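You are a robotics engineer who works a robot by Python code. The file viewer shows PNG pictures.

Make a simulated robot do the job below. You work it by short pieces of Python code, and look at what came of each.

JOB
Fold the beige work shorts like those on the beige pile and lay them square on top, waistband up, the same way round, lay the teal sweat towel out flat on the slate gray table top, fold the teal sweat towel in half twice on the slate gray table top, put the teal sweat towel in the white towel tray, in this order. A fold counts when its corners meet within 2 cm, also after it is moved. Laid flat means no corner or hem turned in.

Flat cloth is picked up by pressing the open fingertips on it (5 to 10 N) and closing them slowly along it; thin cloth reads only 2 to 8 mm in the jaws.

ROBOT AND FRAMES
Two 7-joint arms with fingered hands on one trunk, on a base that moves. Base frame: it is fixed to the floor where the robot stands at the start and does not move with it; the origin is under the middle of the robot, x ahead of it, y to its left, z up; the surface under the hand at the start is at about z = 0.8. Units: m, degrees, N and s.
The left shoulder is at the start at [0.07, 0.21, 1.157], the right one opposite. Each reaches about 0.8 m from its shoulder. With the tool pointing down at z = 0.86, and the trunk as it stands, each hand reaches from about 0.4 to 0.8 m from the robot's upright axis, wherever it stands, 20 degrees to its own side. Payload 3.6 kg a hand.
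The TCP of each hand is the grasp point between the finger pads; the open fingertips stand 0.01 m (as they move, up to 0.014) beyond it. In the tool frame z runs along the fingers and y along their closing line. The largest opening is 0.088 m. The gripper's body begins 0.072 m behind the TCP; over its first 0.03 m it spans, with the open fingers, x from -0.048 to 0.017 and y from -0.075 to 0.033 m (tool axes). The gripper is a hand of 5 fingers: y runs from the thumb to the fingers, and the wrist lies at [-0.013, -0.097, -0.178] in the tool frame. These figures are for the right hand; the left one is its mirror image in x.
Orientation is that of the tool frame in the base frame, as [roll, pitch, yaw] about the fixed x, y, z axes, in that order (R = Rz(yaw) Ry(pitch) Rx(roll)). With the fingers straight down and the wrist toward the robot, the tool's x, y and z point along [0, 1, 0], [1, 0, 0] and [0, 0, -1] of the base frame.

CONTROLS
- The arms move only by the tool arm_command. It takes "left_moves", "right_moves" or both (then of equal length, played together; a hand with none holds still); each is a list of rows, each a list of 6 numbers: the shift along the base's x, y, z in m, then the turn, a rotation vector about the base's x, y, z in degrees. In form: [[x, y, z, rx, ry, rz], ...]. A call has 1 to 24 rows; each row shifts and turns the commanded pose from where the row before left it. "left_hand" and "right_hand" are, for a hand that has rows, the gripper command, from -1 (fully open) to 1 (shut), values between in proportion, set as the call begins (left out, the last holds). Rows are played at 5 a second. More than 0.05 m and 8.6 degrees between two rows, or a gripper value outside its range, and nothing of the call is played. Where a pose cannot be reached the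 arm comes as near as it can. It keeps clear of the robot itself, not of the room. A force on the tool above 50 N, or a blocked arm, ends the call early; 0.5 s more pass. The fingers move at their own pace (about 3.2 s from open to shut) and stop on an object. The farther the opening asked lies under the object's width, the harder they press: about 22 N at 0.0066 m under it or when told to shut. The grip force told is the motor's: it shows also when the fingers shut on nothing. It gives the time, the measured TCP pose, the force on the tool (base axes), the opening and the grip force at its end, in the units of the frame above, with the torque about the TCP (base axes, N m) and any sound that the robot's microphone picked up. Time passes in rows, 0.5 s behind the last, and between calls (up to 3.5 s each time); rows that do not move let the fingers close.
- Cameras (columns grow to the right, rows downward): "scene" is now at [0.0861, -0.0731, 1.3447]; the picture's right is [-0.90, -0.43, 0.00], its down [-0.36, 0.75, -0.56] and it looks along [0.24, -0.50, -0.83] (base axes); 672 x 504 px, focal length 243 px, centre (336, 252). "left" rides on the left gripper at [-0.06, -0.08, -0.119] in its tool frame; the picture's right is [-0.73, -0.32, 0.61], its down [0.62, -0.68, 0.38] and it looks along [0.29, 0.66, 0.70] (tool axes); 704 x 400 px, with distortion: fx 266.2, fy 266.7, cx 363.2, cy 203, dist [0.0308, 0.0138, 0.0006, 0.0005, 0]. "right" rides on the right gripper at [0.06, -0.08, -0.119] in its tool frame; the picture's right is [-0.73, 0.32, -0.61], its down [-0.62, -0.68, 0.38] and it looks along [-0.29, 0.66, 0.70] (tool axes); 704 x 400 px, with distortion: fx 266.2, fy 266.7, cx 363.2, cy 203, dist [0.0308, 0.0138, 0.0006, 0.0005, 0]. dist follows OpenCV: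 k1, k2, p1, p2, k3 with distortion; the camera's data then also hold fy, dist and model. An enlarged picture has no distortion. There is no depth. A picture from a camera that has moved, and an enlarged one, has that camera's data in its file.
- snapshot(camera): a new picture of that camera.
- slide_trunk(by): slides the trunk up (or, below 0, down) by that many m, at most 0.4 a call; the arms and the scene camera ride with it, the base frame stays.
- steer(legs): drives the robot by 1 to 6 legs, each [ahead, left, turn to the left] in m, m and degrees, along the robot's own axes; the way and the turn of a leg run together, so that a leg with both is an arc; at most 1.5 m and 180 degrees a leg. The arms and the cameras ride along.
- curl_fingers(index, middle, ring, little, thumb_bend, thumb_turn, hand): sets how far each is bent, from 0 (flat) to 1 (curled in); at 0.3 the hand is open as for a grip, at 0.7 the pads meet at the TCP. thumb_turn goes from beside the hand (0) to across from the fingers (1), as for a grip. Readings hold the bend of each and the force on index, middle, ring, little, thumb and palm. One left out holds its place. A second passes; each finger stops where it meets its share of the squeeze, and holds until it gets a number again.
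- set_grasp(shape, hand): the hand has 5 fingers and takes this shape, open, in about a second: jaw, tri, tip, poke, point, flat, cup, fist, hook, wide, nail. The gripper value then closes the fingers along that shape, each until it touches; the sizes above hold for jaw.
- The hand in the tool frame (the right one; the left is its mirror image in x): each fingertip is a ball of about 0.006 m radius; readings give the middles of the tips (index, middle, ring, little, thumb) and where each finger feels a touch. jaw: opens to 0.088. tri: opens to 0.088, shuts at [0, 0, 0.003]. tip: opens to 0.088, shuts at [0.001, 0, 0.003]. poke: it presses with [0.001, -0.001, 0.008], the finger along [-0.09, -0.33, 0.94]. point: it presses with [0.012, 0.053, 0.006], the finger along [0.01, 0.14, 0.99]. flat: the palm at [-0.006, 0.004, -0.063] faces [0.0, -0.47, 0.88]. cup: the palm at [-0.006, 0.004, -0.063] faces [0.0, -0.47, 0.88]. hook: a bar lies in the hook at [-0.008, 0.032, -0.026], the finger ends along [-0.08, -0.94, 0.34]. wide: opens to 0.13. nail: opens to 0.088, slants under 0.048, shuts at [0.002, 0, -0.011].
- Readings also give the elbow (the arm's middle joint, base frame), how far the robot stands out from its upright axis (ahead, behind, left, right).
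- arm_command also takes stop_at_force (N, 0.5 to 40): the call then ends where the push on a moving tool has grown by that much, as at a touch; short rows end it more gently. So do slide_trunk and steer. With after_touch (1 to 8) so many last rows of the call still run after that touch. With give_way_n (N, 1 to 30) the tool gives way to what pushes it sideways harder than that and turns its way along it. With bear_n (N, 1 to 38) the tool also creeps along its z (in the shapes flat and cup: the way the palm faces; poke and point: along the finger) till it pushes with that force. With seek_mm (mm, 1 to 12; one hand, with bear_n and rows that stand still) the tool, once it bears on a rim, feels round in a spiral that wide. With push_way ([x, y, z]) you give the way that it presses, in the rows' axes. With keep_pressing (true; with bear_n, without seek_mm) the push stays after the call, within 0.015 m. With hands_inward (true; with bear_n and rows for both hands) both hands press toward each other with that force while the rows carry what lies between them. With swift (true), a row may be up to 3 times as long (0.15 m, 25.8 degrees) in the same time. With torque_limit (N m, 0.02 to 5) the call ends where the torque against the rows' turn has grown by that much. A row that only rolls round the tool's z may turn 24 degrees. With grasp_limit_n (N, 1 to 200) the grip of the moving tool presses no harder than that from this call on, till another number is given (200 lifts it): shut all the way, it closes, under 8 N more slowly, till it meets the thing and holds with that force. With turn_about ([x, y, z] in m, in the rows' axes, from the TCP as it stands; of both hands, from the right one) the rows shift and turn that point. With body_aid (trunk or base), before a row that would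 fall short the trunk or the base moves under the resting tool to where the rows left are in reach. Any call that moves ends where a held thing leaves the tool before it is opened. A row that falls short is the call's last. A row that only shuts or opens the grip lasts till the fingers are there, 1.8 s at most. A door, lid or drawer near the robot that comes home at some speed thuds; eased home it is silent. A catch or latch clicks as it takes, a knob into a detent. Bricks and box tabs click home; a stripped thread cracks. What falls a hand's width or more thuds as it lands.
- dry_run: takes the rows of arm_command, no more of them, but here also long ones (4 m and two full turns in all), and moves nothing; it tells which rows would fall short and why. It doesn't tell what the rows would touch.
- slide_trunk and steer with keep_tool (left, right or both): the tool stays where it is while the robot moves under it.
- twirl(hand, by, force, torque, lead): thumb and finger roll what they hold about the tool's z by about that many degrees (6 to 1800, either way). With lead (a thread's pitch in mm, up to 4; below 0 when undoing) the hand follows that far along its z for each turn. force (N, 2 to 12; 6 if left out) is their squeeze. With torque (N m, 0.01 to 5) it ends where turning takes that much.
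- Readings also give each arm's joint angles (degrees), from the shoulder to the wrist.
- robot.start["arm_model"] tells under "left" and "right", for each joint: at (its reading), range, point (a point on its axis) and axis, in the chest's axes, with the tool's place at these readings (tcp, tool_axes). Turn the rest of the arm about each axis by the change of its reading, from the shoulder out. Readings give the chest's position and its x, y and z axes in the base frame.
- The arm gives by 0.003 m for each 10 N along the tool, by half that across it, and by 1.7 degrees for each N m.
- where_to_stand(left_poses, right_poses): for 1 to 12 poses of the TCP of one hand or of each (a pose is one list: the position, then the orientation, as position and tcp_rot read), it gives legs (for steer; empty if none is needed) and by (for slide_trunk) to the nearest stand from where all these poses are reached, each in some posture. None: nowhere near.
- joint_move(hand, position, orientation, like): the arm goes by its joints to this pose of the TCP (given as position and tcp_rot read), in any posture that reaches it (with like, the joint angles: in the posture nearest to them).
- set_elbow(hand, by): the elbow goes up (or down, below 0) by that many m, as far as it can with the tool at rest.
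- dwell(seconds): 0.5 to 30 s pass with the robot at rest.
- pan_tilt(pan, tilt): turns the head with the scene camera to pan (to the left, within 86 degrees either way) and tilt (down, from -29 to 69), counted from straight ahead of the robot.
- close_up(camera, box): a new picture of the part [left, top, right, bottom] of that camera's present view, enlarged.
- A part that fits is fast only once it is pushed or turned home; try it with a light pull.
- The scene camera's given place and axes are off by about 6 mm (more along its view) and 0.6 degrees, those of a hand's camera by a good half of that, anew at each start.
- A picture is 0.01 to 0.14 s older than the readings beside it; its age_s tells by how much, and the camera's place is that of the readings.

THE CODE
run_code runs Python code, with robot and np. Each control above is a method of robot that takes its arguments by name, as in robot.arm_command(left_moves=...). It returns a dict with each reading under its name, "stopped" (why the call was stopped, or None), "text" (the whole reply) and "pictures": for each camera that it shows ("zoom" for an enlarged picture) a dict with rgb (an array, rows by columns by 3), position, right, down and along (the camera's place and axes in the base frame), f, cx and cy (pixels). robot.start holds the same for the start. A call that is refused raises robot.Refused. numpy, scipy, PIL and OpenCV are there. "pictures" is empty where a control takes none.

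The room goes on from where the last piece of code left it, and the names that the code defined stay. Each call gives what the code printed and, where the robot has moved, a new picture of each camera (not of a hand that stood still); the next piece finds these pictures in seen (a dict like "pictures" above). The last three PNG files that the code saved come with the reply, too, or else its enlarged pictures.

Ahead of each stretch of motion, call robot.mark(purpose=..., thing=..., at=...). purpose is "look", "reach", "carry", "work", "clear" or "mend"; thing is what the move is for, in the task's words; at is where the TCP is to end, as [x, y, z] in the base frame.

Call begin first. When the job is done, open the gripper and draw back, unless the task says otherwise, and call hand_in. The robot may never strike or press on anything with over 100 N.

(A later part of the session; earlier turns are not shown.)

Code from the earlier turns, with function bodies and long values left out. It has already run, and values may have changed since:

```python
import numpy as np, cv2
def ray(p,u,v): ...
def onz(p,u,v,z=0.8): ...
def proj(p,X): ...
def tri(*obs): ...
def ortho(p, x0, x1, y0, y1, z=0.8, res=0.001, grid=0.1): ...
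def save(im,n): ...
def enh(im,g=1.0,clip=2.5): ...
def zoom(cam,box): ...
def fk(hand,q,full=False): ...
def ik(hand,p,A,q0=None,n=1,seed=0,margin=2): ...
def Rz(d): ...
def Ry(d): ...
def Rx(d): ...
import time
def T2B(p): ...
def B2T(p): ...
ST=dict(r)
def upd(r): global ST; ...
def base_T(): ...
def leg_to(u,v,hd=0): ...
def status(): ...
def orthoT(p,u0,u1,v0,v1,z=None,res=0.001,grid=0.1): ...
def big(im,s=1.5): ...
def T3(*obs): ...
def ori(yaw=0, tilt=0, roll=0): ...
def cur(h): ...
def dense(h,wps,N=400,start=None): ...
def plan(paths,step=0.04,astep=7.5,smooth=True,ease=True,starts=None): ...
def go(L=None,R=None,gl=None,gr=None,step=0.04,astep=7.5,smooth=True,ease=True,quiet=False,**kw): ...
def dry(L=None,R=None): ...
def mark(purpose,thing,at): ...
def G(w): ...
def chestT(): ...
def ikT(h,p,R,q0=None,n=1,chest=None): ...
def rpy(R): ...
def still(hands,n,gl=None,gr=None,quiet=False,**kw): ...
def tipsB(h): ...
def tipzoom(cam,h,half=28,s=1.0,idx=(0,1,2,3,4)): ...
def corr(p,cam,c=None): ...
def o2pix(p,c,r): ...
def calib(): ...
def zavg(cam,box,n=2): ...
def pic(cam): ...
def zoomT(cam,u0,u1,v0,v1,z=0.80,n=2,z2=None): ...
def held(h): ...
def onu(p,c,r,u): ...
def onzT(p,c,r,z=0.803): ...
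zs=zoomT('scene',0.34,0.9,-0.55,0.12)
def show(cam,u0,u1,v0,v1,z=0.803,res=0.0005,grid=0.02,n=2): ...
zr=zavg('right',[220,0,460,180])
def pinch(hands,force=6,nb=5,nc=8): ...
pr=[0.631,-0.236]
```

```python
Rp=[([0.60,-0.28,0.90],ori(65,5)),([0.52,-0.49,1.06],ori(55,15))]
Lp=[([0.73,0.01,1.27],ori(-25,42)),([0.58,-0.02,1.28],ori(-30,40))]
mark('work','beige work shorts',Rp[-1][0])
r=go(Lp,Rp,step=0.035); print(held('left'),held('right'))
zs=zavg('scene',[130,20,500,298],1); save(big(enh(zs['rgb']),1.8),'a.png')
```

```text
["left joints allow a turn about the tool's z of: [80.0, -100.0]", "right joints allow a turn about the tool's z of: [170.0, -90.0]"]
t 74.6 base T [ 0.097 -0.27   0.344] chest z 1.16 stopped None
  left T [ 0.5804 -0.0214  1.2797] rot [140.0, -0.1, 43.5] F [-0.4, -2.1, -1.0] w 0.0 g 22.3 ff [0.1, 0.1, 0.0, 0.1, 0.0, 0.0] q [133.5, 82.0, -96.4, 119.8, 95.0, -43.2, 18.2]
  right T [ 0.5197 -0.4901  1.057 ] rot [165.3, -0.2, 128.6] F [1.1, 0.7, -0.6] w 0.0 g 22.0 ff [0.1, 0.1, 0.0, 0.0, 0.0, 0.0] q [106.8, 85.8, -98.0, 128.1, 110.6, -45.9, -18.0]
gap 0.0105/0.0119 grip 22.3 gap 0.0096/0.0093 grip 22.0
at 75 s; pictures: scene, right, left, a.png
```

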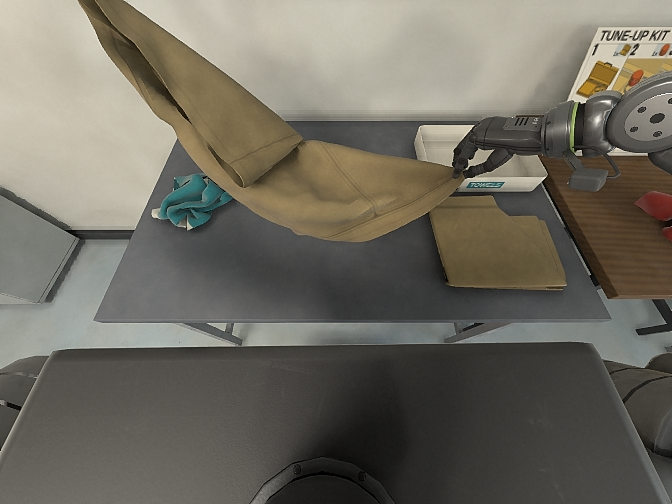

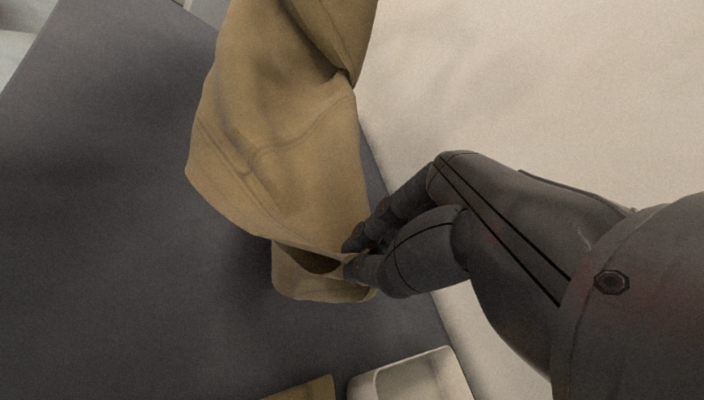

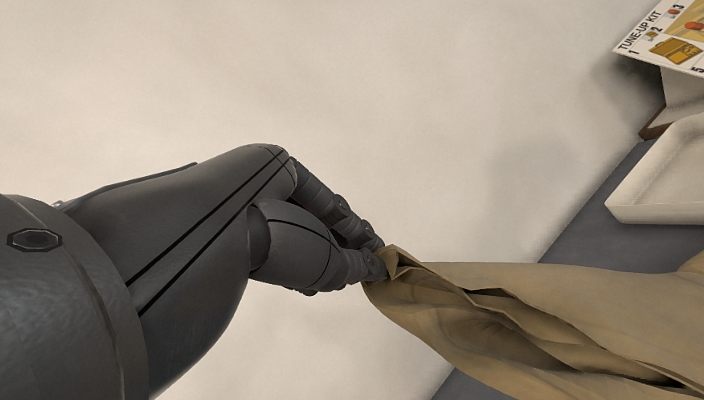

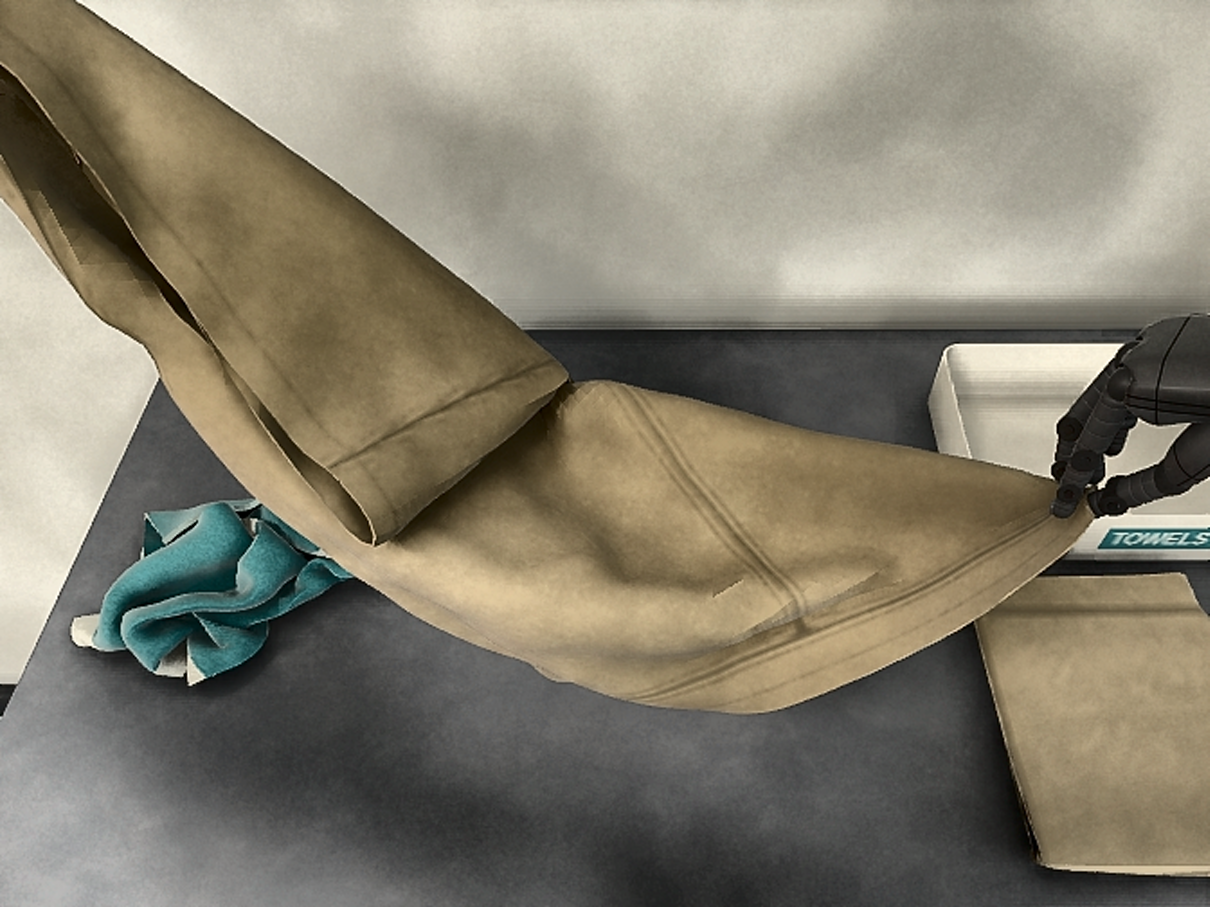

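```python
zs=zavg('scene',[260,150,420,270],1); zr=zavg('right',[140,40,400,320],1)
save(big(enh(zs['rgb']),1.8),'a.png'); save(big(enh(zr['rgb']),2),'b.png')
```

```text
at 80 s; pictures: a.png, b.png
```

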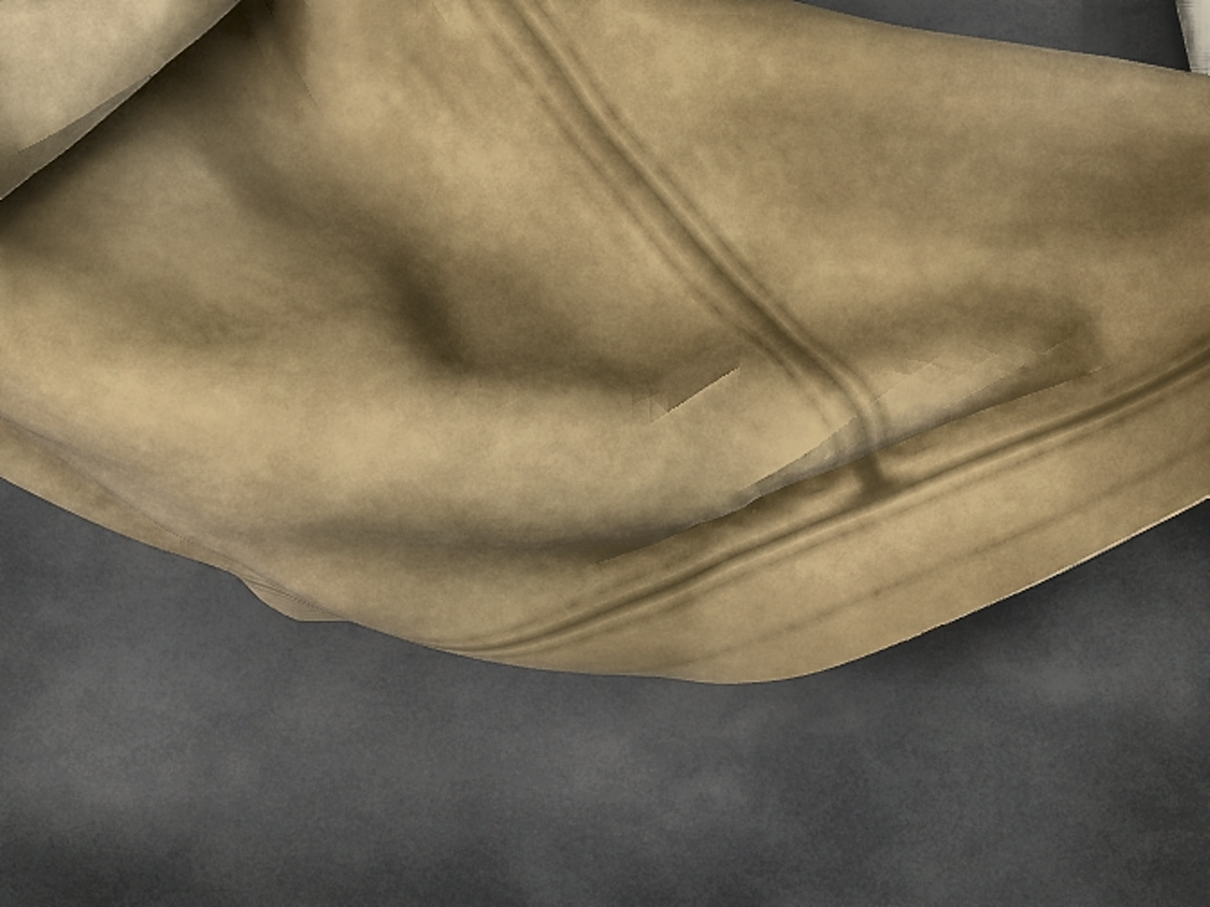

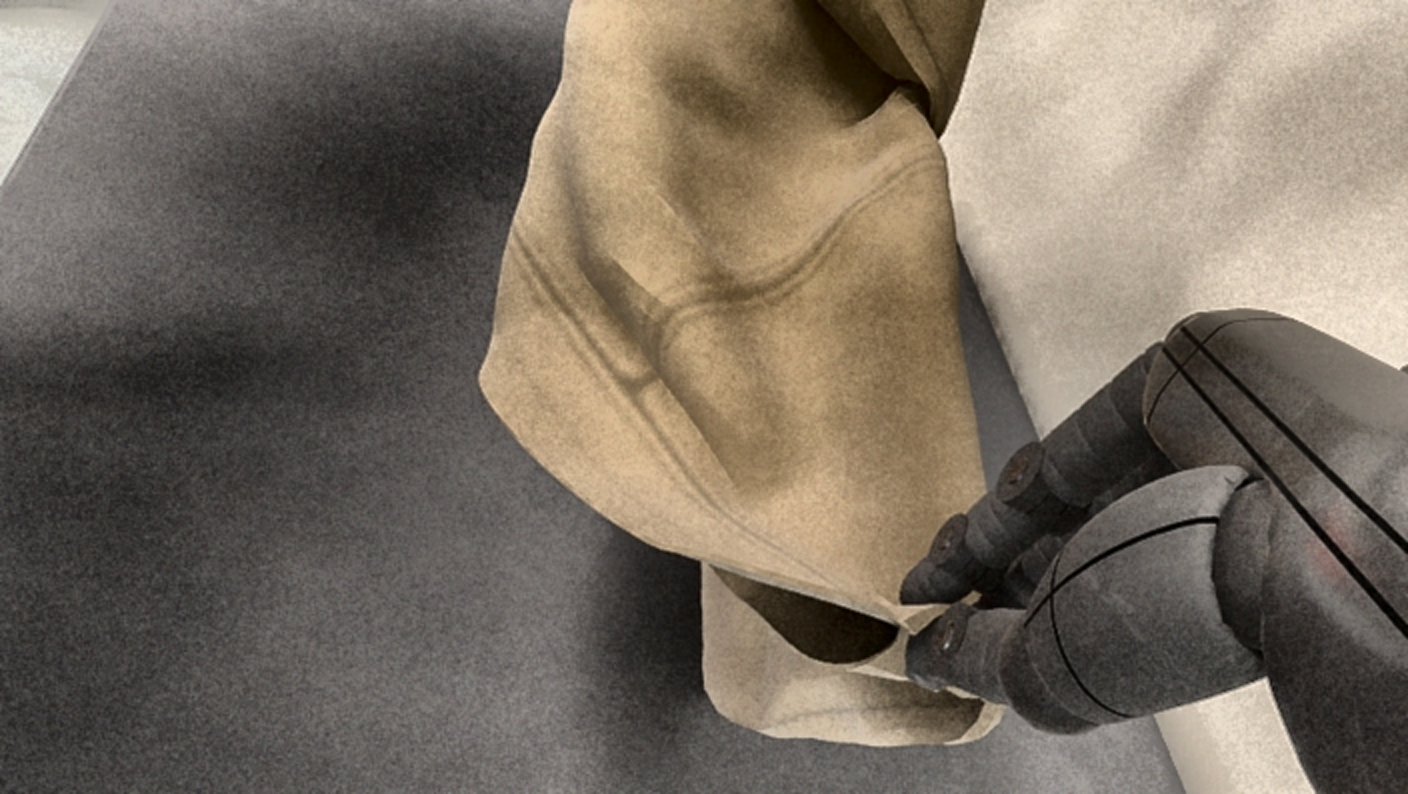

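```python
Tj,e=T3((zs,872/1.8,490/1.8),(zr,630/2,387/2)); print(Tj,e,np.linalg.norm(Tj-cur('right')[0]))
for z in (0.95,0.92,0.9,0.88,0.86,0.84,0.82):
    X=onzT(zs,300/1.8,620/1.8,z); print(np.round(X,3),np.linalg.norm(X-Tj).round(3),np.linalg.norm(X-cur('left')[0]).round(3), proj(zr,T2B(X))[0][0]*2)
print(onzT(zr,705/2,690/2,0.81),onzT(zr,1000/2,720/2,0.81))
```

```text
[ 0.5053 -0.3597  0.9604] [0.0001 0.0001] 0.1629625349240779
[ 0.473 -0.208  0.95 ] 0.156 0.394 [519.161  104.8556]
[ 0.492 -0.203  0.92 ] 0.163 0.412 [540.4897 171.2422]
[ 0.505 -0.199  0.9  ] 0.171 0.426 [552.7306 209.3429]
[ 0.518 -0.196  0.88 ] 0.183 0.441 [563.681  243.4267]
[ 0.531 -0.193  0.86 ] 0.197 0.456 [573.5348 274.097 ]
[ 0.544 -0.189  0.84 ] 0.212 0.472 [582.4487 301.8422]
[ 0.556 -0.186  0.82 ] 0.229 0.489 [590.5512 327.0617]
[ 0.6082 -0.407   0.81  ] [ 0.8242 -0.4319  0.81  ]
at 80 s; pictures: none, as the robot has not moved
```

```python
Lp=[([0.59,-0.02,1.205],ori(-30,38)),([0.70,-0.02,1.17],ori(-27,38)),([0.81,-0.03,1.11],ori(-22,42))]
Rp=[([0.525,-0.49,0.99],ori(55,12)),([0.58,-0.49,0.96],ori(52,10)),([0.59,-0.50,0.91],ori(50,8))]
mark('work','beige work shorts',Lp[-1][0])
r=go(Lp,Rp,step=0.03); print(held('left'),held('right'))
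zs=zavg('scene',[190,90,470,300],1); save(big(enh(zs['rgb']),1.8),'a.png')
```

```text
["left joints allow a turn about the tool's z of: [0.0, -150.0]", "right joints allow a turn about the tool's z of: [0.0, -110.0]"]
t 83.3 base T [ 0.097 -0.27   0.344] chest z 1.1564 stopped None
  left T [ 0.8101 -0.0301  1.11  ] rot [138.3, 0.4, 50.8] F [-1.8, -1.9, -0.4] w 0.0 g 21.7 ff [0.1, 0.0, 0.1, 0.1, 0.1, 0.1] q [101.9, 54.2, -103.5, 84.1, 59.2, -10.3, 39.2]
  right T [ 0.59   -0.5006  0.9097] rot [171.8, -0.1, 123.0] F [1.6, 0.9, 0.0] w 0.0 g 22.1 ff [0.0, 0.1, 0.0, 0.0, 0.0, 0.0] q [95.6, 71.4, -112.2, 112.5, 97.2, -29.3, -16.5]
gap 0.0105/0.0119 grip 21.7 gap 0.0096/0.0093 grip 22.1
at 84 s; pictures: scene, right, left, a.png
```

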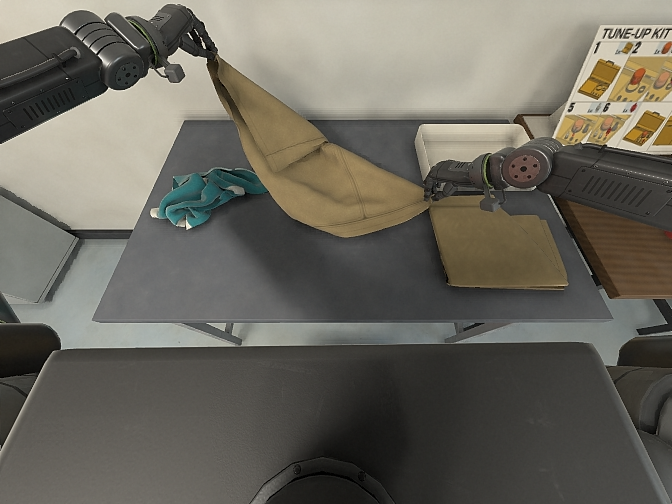

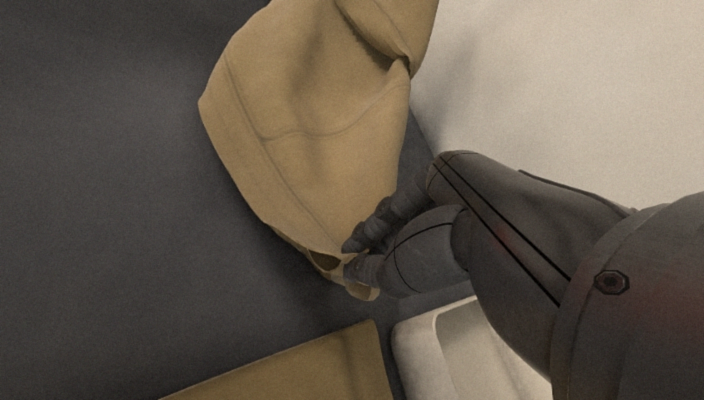

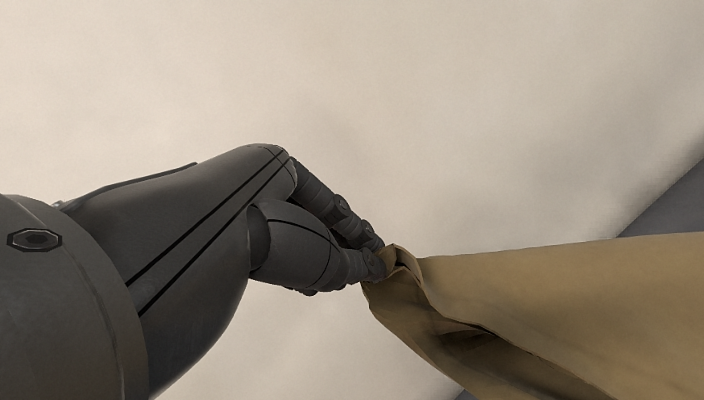

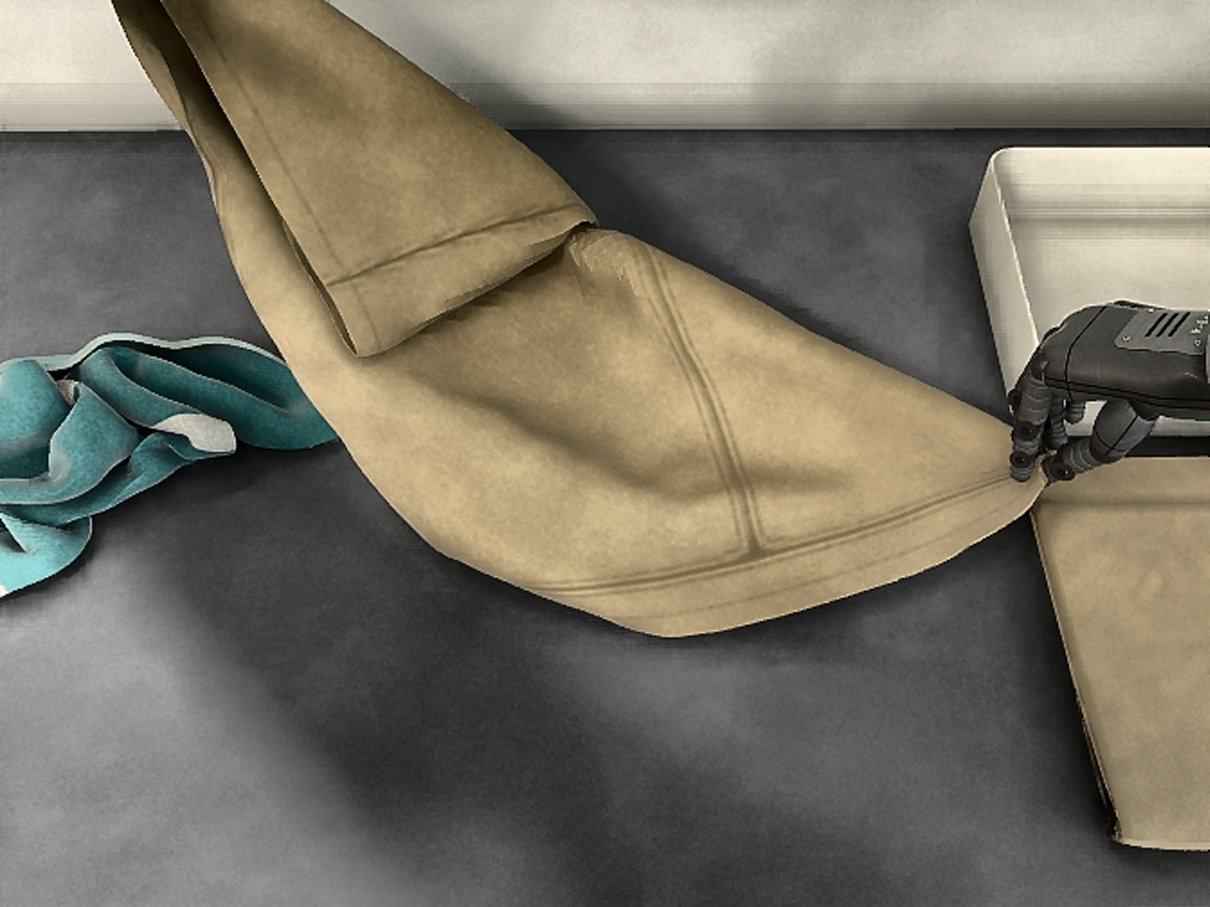

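```python
Rp=[([0.58,-0.44,1.08],ori(50,20)),([0.58,-0.36,1.27],ori(45,35))]
Lp=[([0.72,-0.06,1.02],ori(-28,30)),([0.62,-0.10,0.97],ori(-35,20))]
mark('mend','beige work shorts',Rp[-1][0])
r=go(Lp,Rp,step=0.04,quiet=True)
r=still('l',3,gl=-1,quiet=True)
r=go([([0.54,-0.02,1.04],ori(-45,35))],[([0.58,-0.34,1.38],ori(45,42))],step=0.035); print(held('right'))
zs=zavg('scene',[200,0,520,240],1); save(big(enh(zs['rgb']),1.8),'a.png')
```

```text
["left joints allow a turn about the tool's z of: [10.0, -150.0]", "right joints allow a turn about the tool's z of: [140.0, -90.0]"]
["left joints allow a turn about the tool's z of: [10.0, -150.0]"]
["left joints allow a turn about the tool's z of: [170.0, 0.0]", "right joints allow a turn about the tool's z of: [120.0, -80.0]"]
t 90.3 base T [ 0.097 -0.27   0.344] chest z 1.1572 stopped None
  left T [ 0.5406 -0.021   1.0401] rot [144.8, -0.1, 28.8] F [-0.2, -1.6, 0.2] w 0.0792 g 0.0 ff [0.0, 0.1, 0.1, 0.0, 0.0, 0.0] q [106.6, 97.8, -110.9, 129.6, 121.8, -19.7, -38.7]
  right T [ 0.5794 -0.3402  1.3801] rot [137.9, -0.1, 117.9] F [1.5, 0.4, -0.6] w 0.0 g 22.3 ff [0.0, 0.0, 0.1, 0.1, 0.0, 0.1] q [134.1, 51.6, -87.8, 106.3, 98.9, -41.0, 27.9]
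gap 0.0092/0.0089 grip 22.3
at 91 s; pictures: scene, right, left, a.png
```

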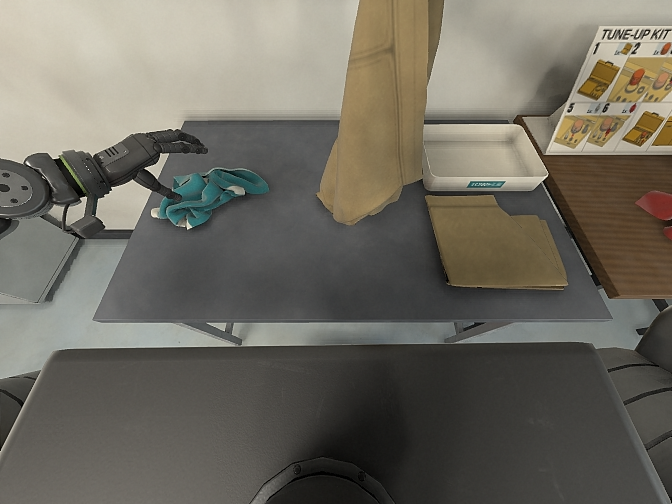

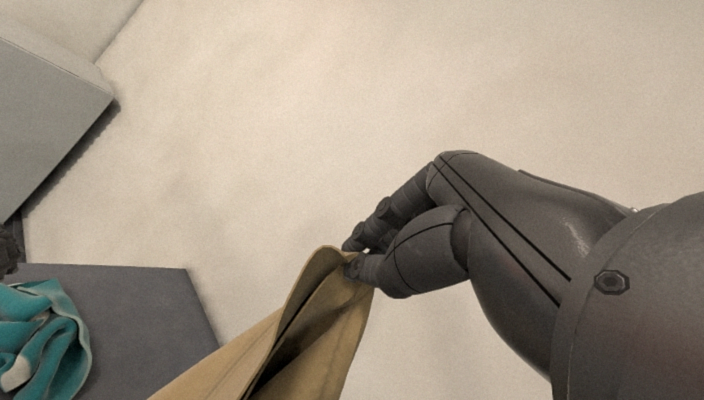

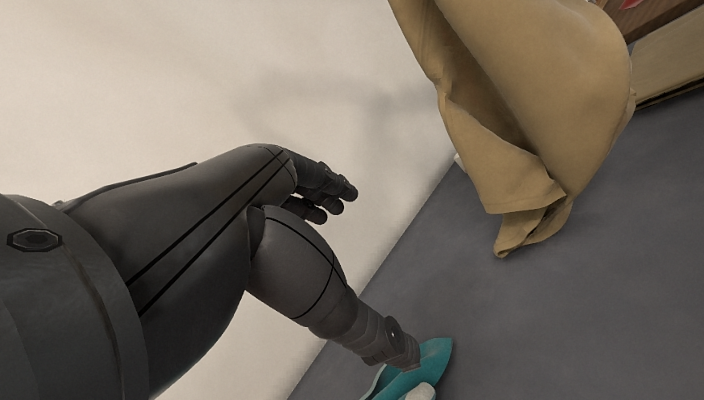

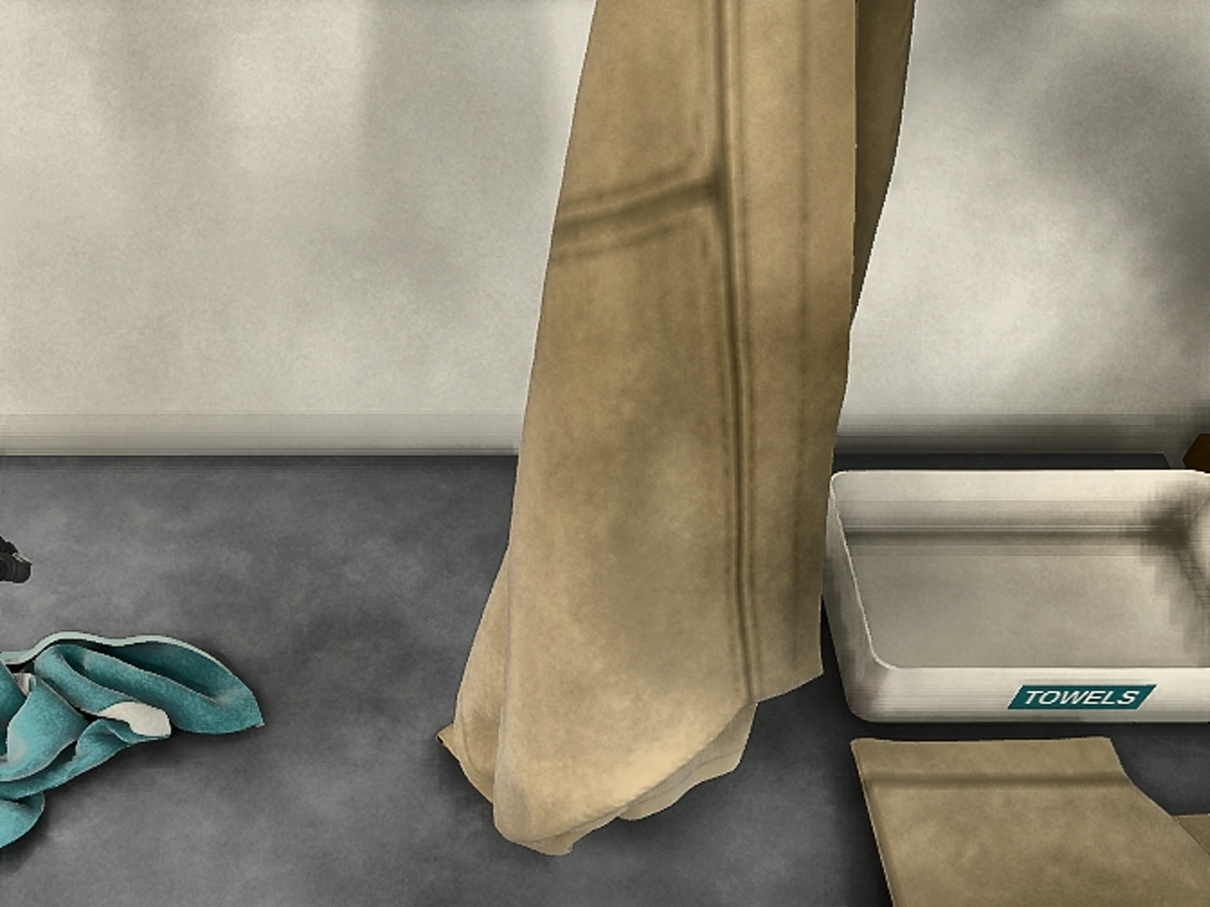

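```python
zs=zavg('scene',[280,60,480,240],1); zl=zavg('left',[380,0,704,270],1)
save(big(enh(zs['rgb']),1.6),'a.png'); save(big(enh(zl['rgb']),1.8),'b.png')
for yaw,tilt in ((10,42),(-10,42),(-30,42),(-45,42),(-30,60)):
    print(yaw,tilt,ikT('right',[0.62,-0.30,1.38],ori(yaw,tilt),q0=ST['right_joint angles']))
```

```text
10 42 (np.float64(0.0), array([144.,  31., -98., 103.,  66., -66.,  75.]), array([ 0.33, -0.61,  1.38]))
-10 42 (np.float64(0.0), array([ 153.,   18., -109.,   97.,   70.,  -79.,   88.]), array([ 0.31, -0.55,  1.42]))
-30 42 (np.float64(0.0), array([ 166.,   -4., -130.,   84.,   92.,  -79.,   94.]), array([ 0.26, -0.44,  1.45]))
-45 42 (np.float64(1.55), array([ 168.,  -18., -145.,   73.,  109.,  -79.,   91.]), array([ 0.25, -0.37,  1.43]))
-30 60 (np.float64(0.91), array([ 168.,   -7., -134.,   95.,   76.,  -79.,  109.]), array([ 0.25, -0.42,  1.45]))
at 94 s; pictures: a.png, b.png
```

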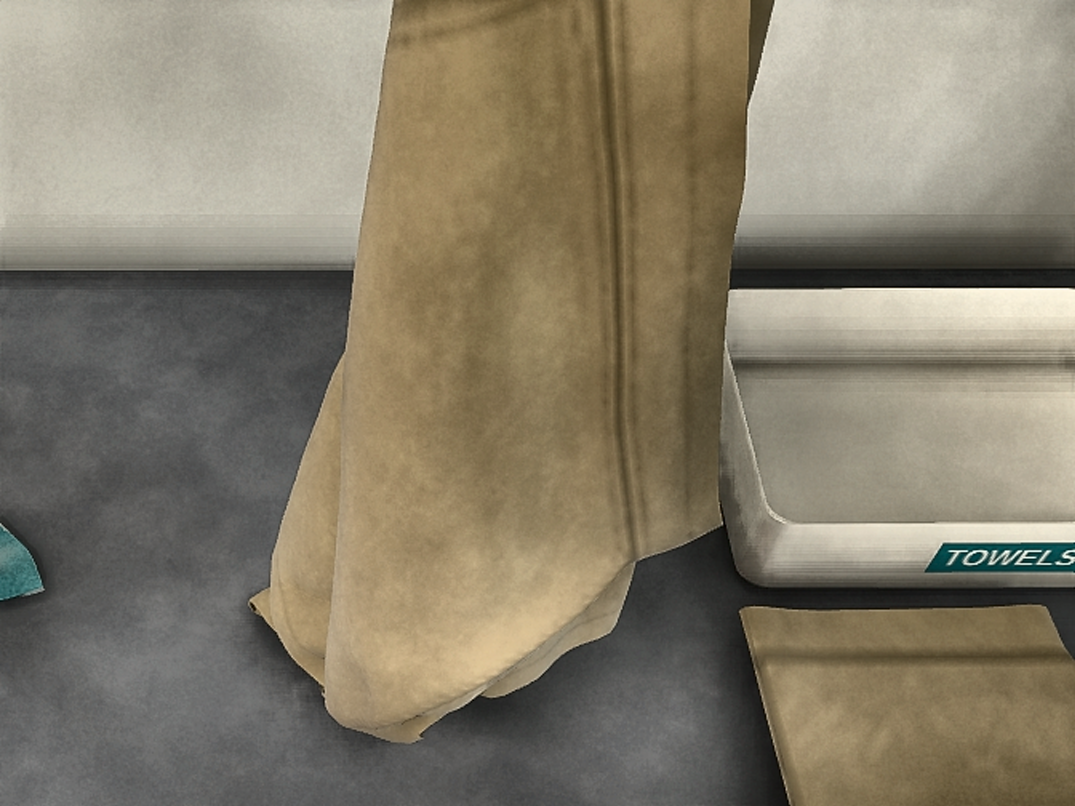

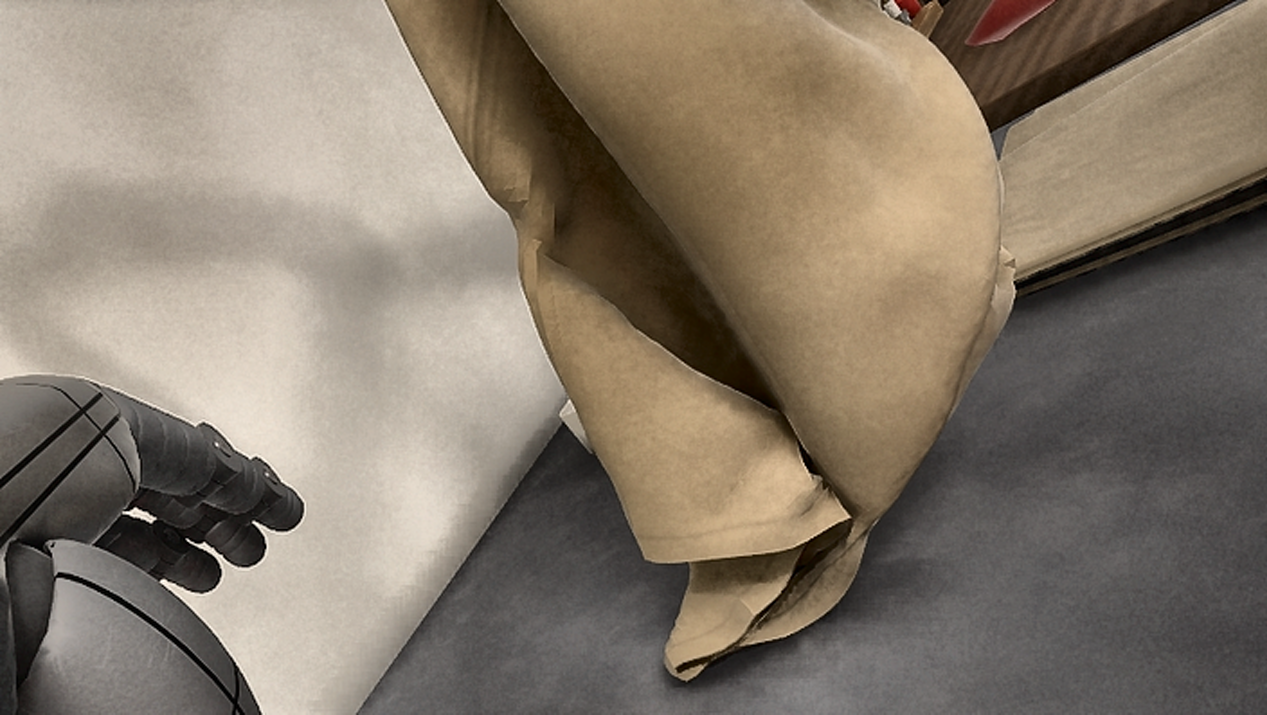

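```python
Rp=[([0.63,-0.32,1.44],ori(0,45))]
print(ikT('right',*Rp[0],q0=ST['right_joint angles']))
mark('work','beige work shorts',Rp[-1][0])
r=go(None,Rp,step=0.03,astep=6); print(held('right'))
robot.dwell(seconds=1.5)
zs=zavg('scene',[240,0,520,240],1); save(big(enh(zs['rgb']),1.8),'a.png'); save(big(pic('left')['rgb']),'b.png')
```

```text
(np.float64(0.0), array([ 149.,   25., -100.,   92.,   67.,  -72.,   72.]), array([ 0.32, -0.58,  1.4 ]))
["right joints allow a turn about the tool's z of: [60.0, -100.0]"]
t 97.6 base T [ 0.097 -0.27   0.344] chest z 1.1569 stopped None
  left T [ 0.5408 -0.0197  1.0401] rot [144.8, 0.0, 28.7] F [-0.5, -1.5, 0.3] w 0.0792 g 0.0 ff [0.1, 0.0, 0.0, 0.1, 0.0, 0.0] q [106.6, 97.7, -110.8, 129.5, 121.9, -19.9, -38.6]
  right T [ 0.6302 -0.3183  1.44  ] rot [135.2, 0.1, 73.4] F [1.7, -0.4, -1.4] w 0.0 g 22.2 ff [0.0, 0.1, 0.1, 0.1, 0.1, 0.0] q [149.3, 24.9, -99.9, 91.8, 68.0, -71.9, 72.1]
gap 0.0092/0.0089 grip 22.2
at 101 s; pictures: scene, right, a.png, b.png
```

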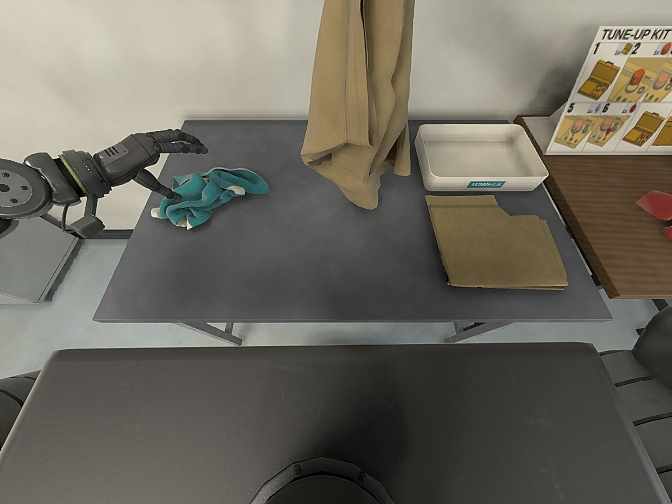

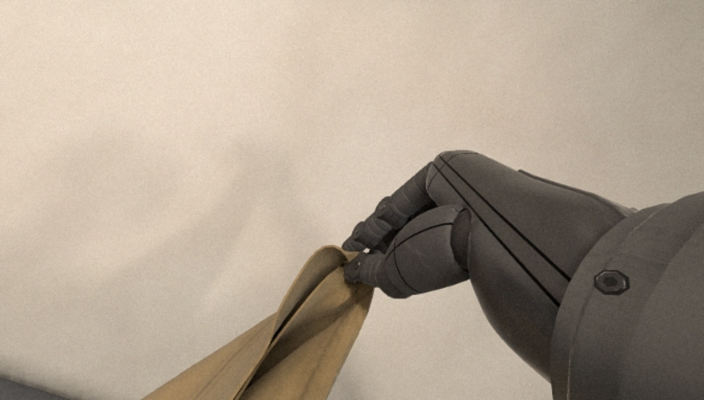

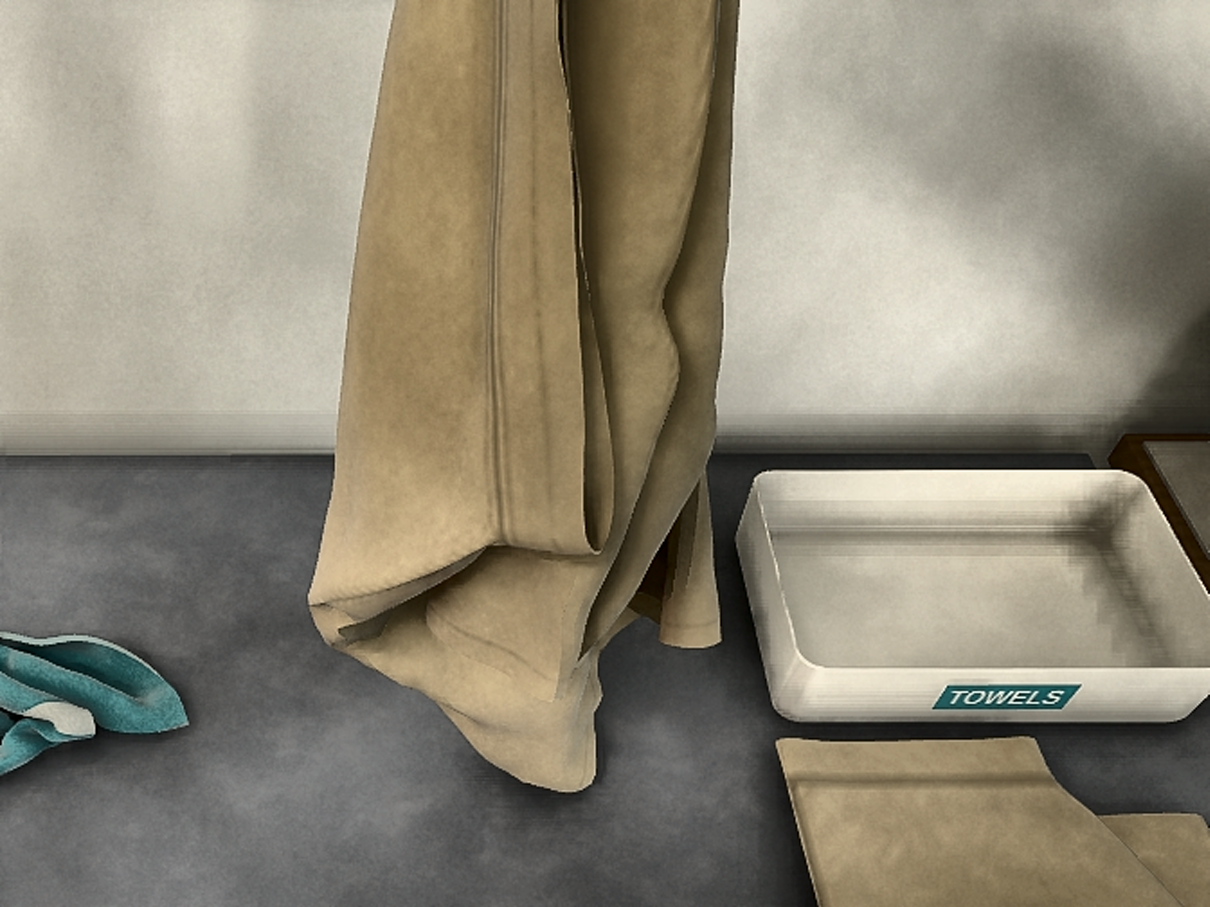

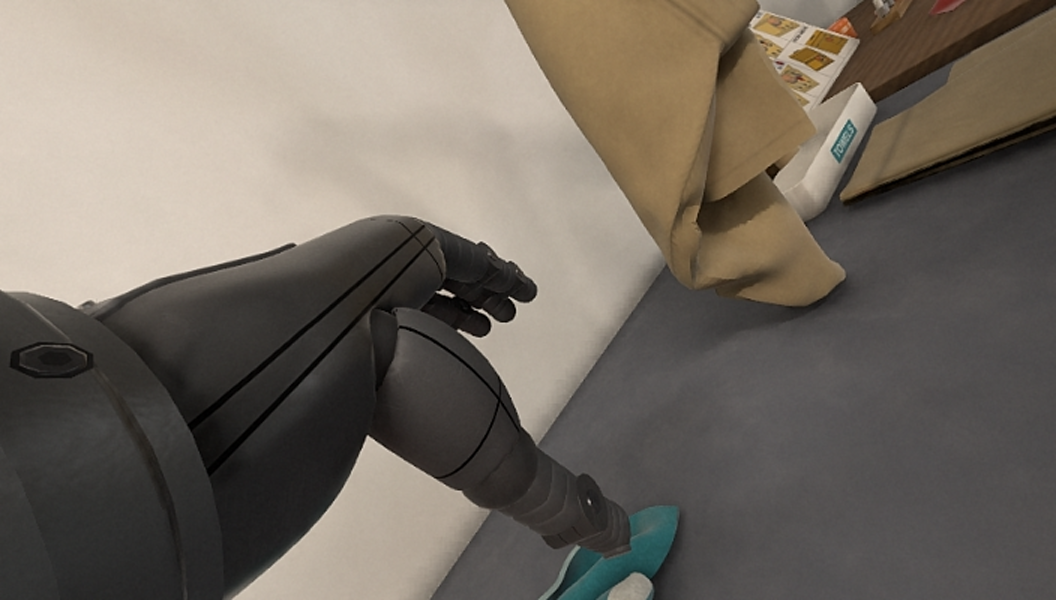

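```python
zs=zavg('scene',[300,80,420,200],1); zl=zavg('left',[420,0,600,100],1)
save(big(enh(zs['rgb']),1.5),'a.png'); save(big(enh(zl['rgb']),1.5),'b.png')
def side(a,pitch=0,h='left'):
    # handshake pose: tool z level (pitch>0: down), pointing a deg toward the other arm; index finger up
    s=1 if h=='left' else -1
    x=np.array([0,0,-1.])*s; z=np.array([1.,0,0]); y=np.cross(z,x)
    return Rz(-s*a)@Ry(pitch)@np.array([x,y,z]).T
for a in (0,20,40,60):
    for pt in (0,25,-20):
        print(a,pt,ikT('left',[0.57,-0.32,1.10],side(a,pt),q0=[60,40,-60,110,0,0,0],n=1))
```

```text
0 0 (np.float64(3.77), array([ 11., -21., -52., 108.,  86.,  79., -41.]), array([ 0.24, -0.19,  0.89]))
0 25 (np.float64(8.56), array([  8., -21., -49., 117., -82., -79., 118.]), array([ 0.23, -0.19,  0.88]))
0 -20 (np.float64(1.46), array([ 13., -21., -51.,  98.,  73.,  79., -19.]), array([ 0.25, -0.19,  0.89]))
20 0 (np.float64(0.0), array([ 12., -19., -52., 117., -77., -77., 129.]), array([ 0.24, -0.18,  0.88]))
20 25 (np.float64(4.88), array([ 10., -21., -48., 123., -66., -79., 106.]), array([ 0.23, -0.19,  0.89]))
20 -20 (np.float64(0.0), array([  2., -21., -47., 110.,  80.,  56., -21.]), array([ 0.2 , -0.19,  0.88]))
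40 0 (np.float64(0.0), array([  0., -21., -42., 129., -51., -54., 106.]), array([ 0.19, -0.19,  0.88]))
40 25 (np.float64(2.53), array([ 12., -21., -42., 130., -45., -79.,  89.]), array([ 0.24, -0.19,  0.89]))
40 -20 (np.float64(0.0), array([  1., -12., -43., 122., 108.,  39., -33.]), array([ 0.19, -0.14,  0.86]))
60 0 (np.float64(0.0), array([  4., -15., -30., 134., -10., -55.,  85.]), array([ 0.21, -0.15,  0.87]))
60 25 (np.float64(1.95), array([ 13., -21., -30., 134., -17., -79.,  71.]), array([ 0.25, -0.18,  0.89]))
60 -20 (np.float64(0.0), array([ -7., -21., -26., 127.,   6., -24.,  75.]), array([ 0.16, -0.18,  0.87]))
at 104 s; pictures: a.png, b.png
```

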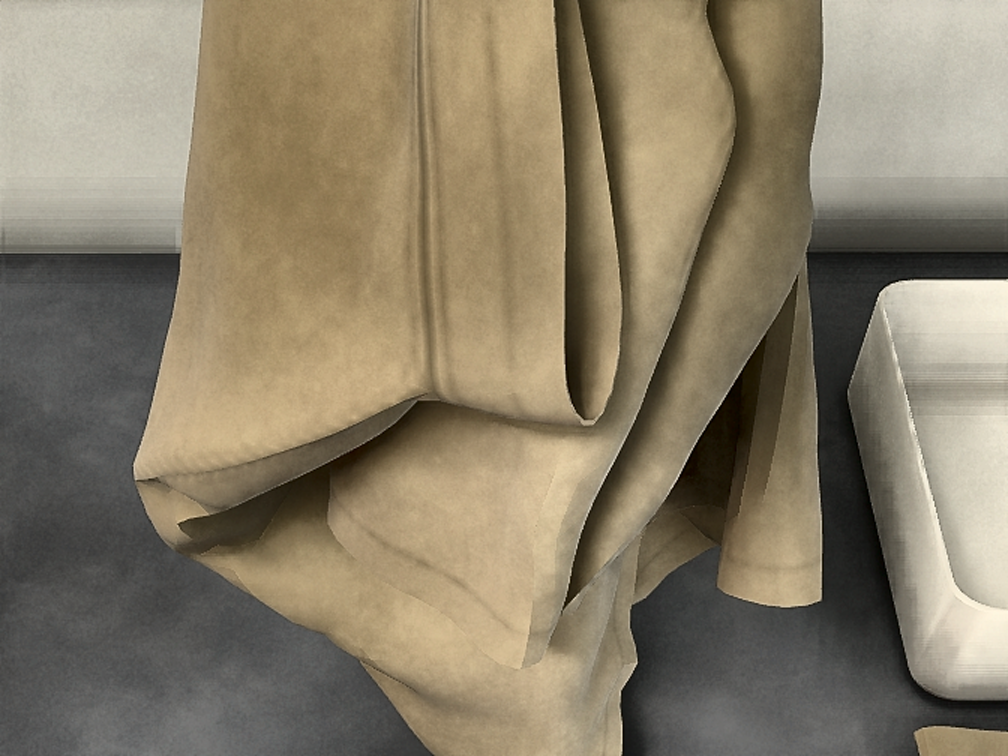

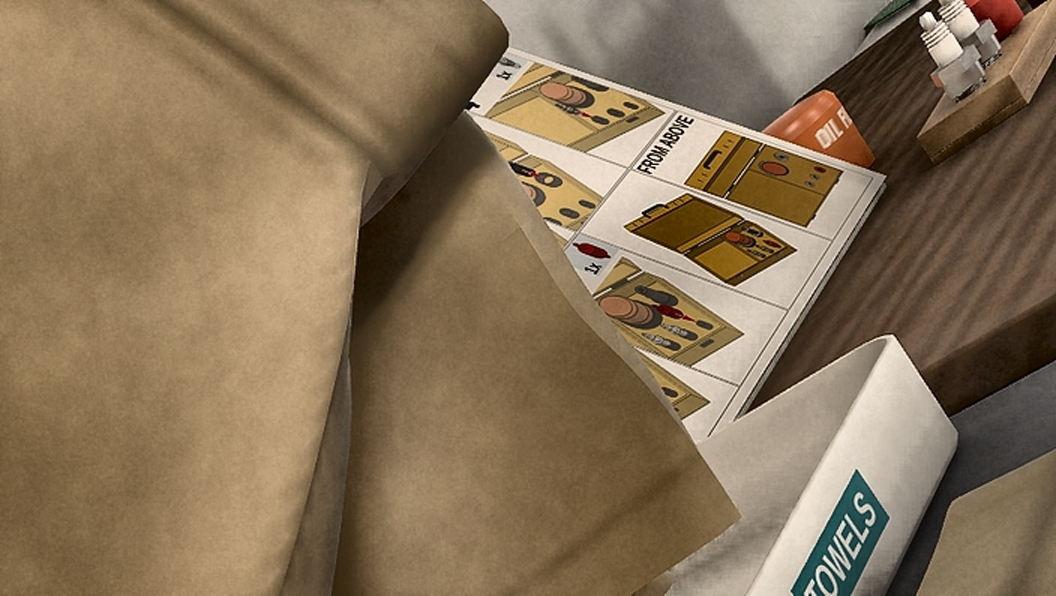

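```python
c1_,e=T3((zs,590/1.5,424/1.5),(zl,509/1.5,42/1.5)); c2_,e2=T3((zs,428/1.5,397/1.5),(zl,368/1.5,162/1.5)); print(c1_,e,c2_,e2,c1_-c2_,np.linalg.norm(c1_-cur('right')[0]))
print(T3((zs,523/1.5,667/1.5),(zl,740/1.5,515/1.5)))
```

```text
[ 0.5527 -0.3426  1.079 ] [0.001 0.001] [ 0.5625 -0.2999  1.081 ] [0.0002 0.0002] [-0.0098 -0.0427 -0.002 ] 0.3700277529392847
(array([ 0.563 , -0.3356,  0.9778]), array([0.0006, 0.0006]))
at 104 s; pictures: none, as the robot has not moved
```

```python
t0=time.time()
for cz in (1.157,1.28,1.39):
  for v in (-0.25,-0.35):
    for tilt in (0,20,45):
        s=''
        q=np.array(ST['right_joint angles'])
        for yaw in (-15,-30,-45,-60,-75,-90):
            e,q,el=ikT('right',[0.65,v,1.43],ori(yaw,tilt),q0=q,chest=[0.097,-0.27,cz])
            s+=' %d:%s'%(yaw,'O' if e<0.2 else '.')
        print(cz,v,tilt,s,q)
print(time.time()-t0)
```

```text
1.157 -0.25 0  -15:. -30:. -45:. -60:. -75:. -90:. [ 164.  -10. -145.   61.  139.  -79.  115.]
1.157 -0.25 20  -15:O -30:. -45:. -60:. -75:. -90:. [ 166.  -15. -145.   65.  123.  -79.  109.]
1.157 -0.25 45  -15:O -30:O -45:. -60:. -75:. -90:. [ 168.  -20. -145.   69.  104.  -79.   98.]
1.157 -0.35 0  -15:. -30:. -45:. -60:. -75:. -90:. [ 165.    1. -145.   68.  130.  -79.  112.]
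1.157 -0.35 20  -15:O -30:. -45:. -60:. -75:. -90:. [ 166.   -4. -145.   72.  115.  -79.  107.]
1.157 -0.35 45  -15:O -30:O -45:. -60:. -75:. -90:. [ 167.   -8. -145.   75.   97.  -79.   97.]
1.28 -0.25 0  -15:O -30:. -45:. -60:. -75:. -90:. [ 159.  -12. -145.   69.  142.  -79.  124.]
1.28 -0.25 20  -15:O -30:O -45:. -60:. -75:. -90:. [ 162.  -18. -145.   75.  129.  -79.  122.]
1.28 -0.25 45  -15:O -30:O -45:. -60:. -75:. -90:. [ 165.  -21. -145.   82.  113.  -79.  115.]
1.28 -0.35 0  -15:O -30:O -45:. -60:. -75:. -90:. [ 159.    0. -145.   78.  132.  -79.  122.]
1.28 -0.35 20  -15:O -30:O -45:. -60:. -75:. -90:. [ 162.   -5. -145.   83.  119.  -79.  122.]
1.28 -0.35 45  -15:O -30:O -45:. -60:. -75:. -90:. [ 167.  -12. -145.   92.  106.  -79.  118.]
1.39 -0.25 0  -15:O -30:O -45:. -60:. -75:. -90:. [ 150.  -14. -145.   72.  141.  -79.  131.]
1.39 -0.25 20  -15:O -30:O -45:. -60:. -75:. -90:. [ 154.  -20. -145.   78.  131.  -79.  132.]
1.39 -0.25 45  -15:O -30:O -45:. -60:. -75:. -90:. [ 156.  -21. -145.   86.  116.  -79.  128.]
1.39 -0.35 0  -15:O -30:O -45:O -60:. -75:. -90:. [ 151.   -1. -145.   82.  131.  -79.  130.]
1.39 -0.35 20  -15:O -30:O -45:O -60:. -75:. -90:. [ 153.   -7. -145.   89.  120.  -79.  134.]
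1.39 -0.35 45  -15:O -30:O -45:. -60:. -75:. -90:. [ 160.  -17. -145.   99.  111.  -79.  134.]
2.1389546394348145
at 104 s; pictures: none, as the robot has not moved
```

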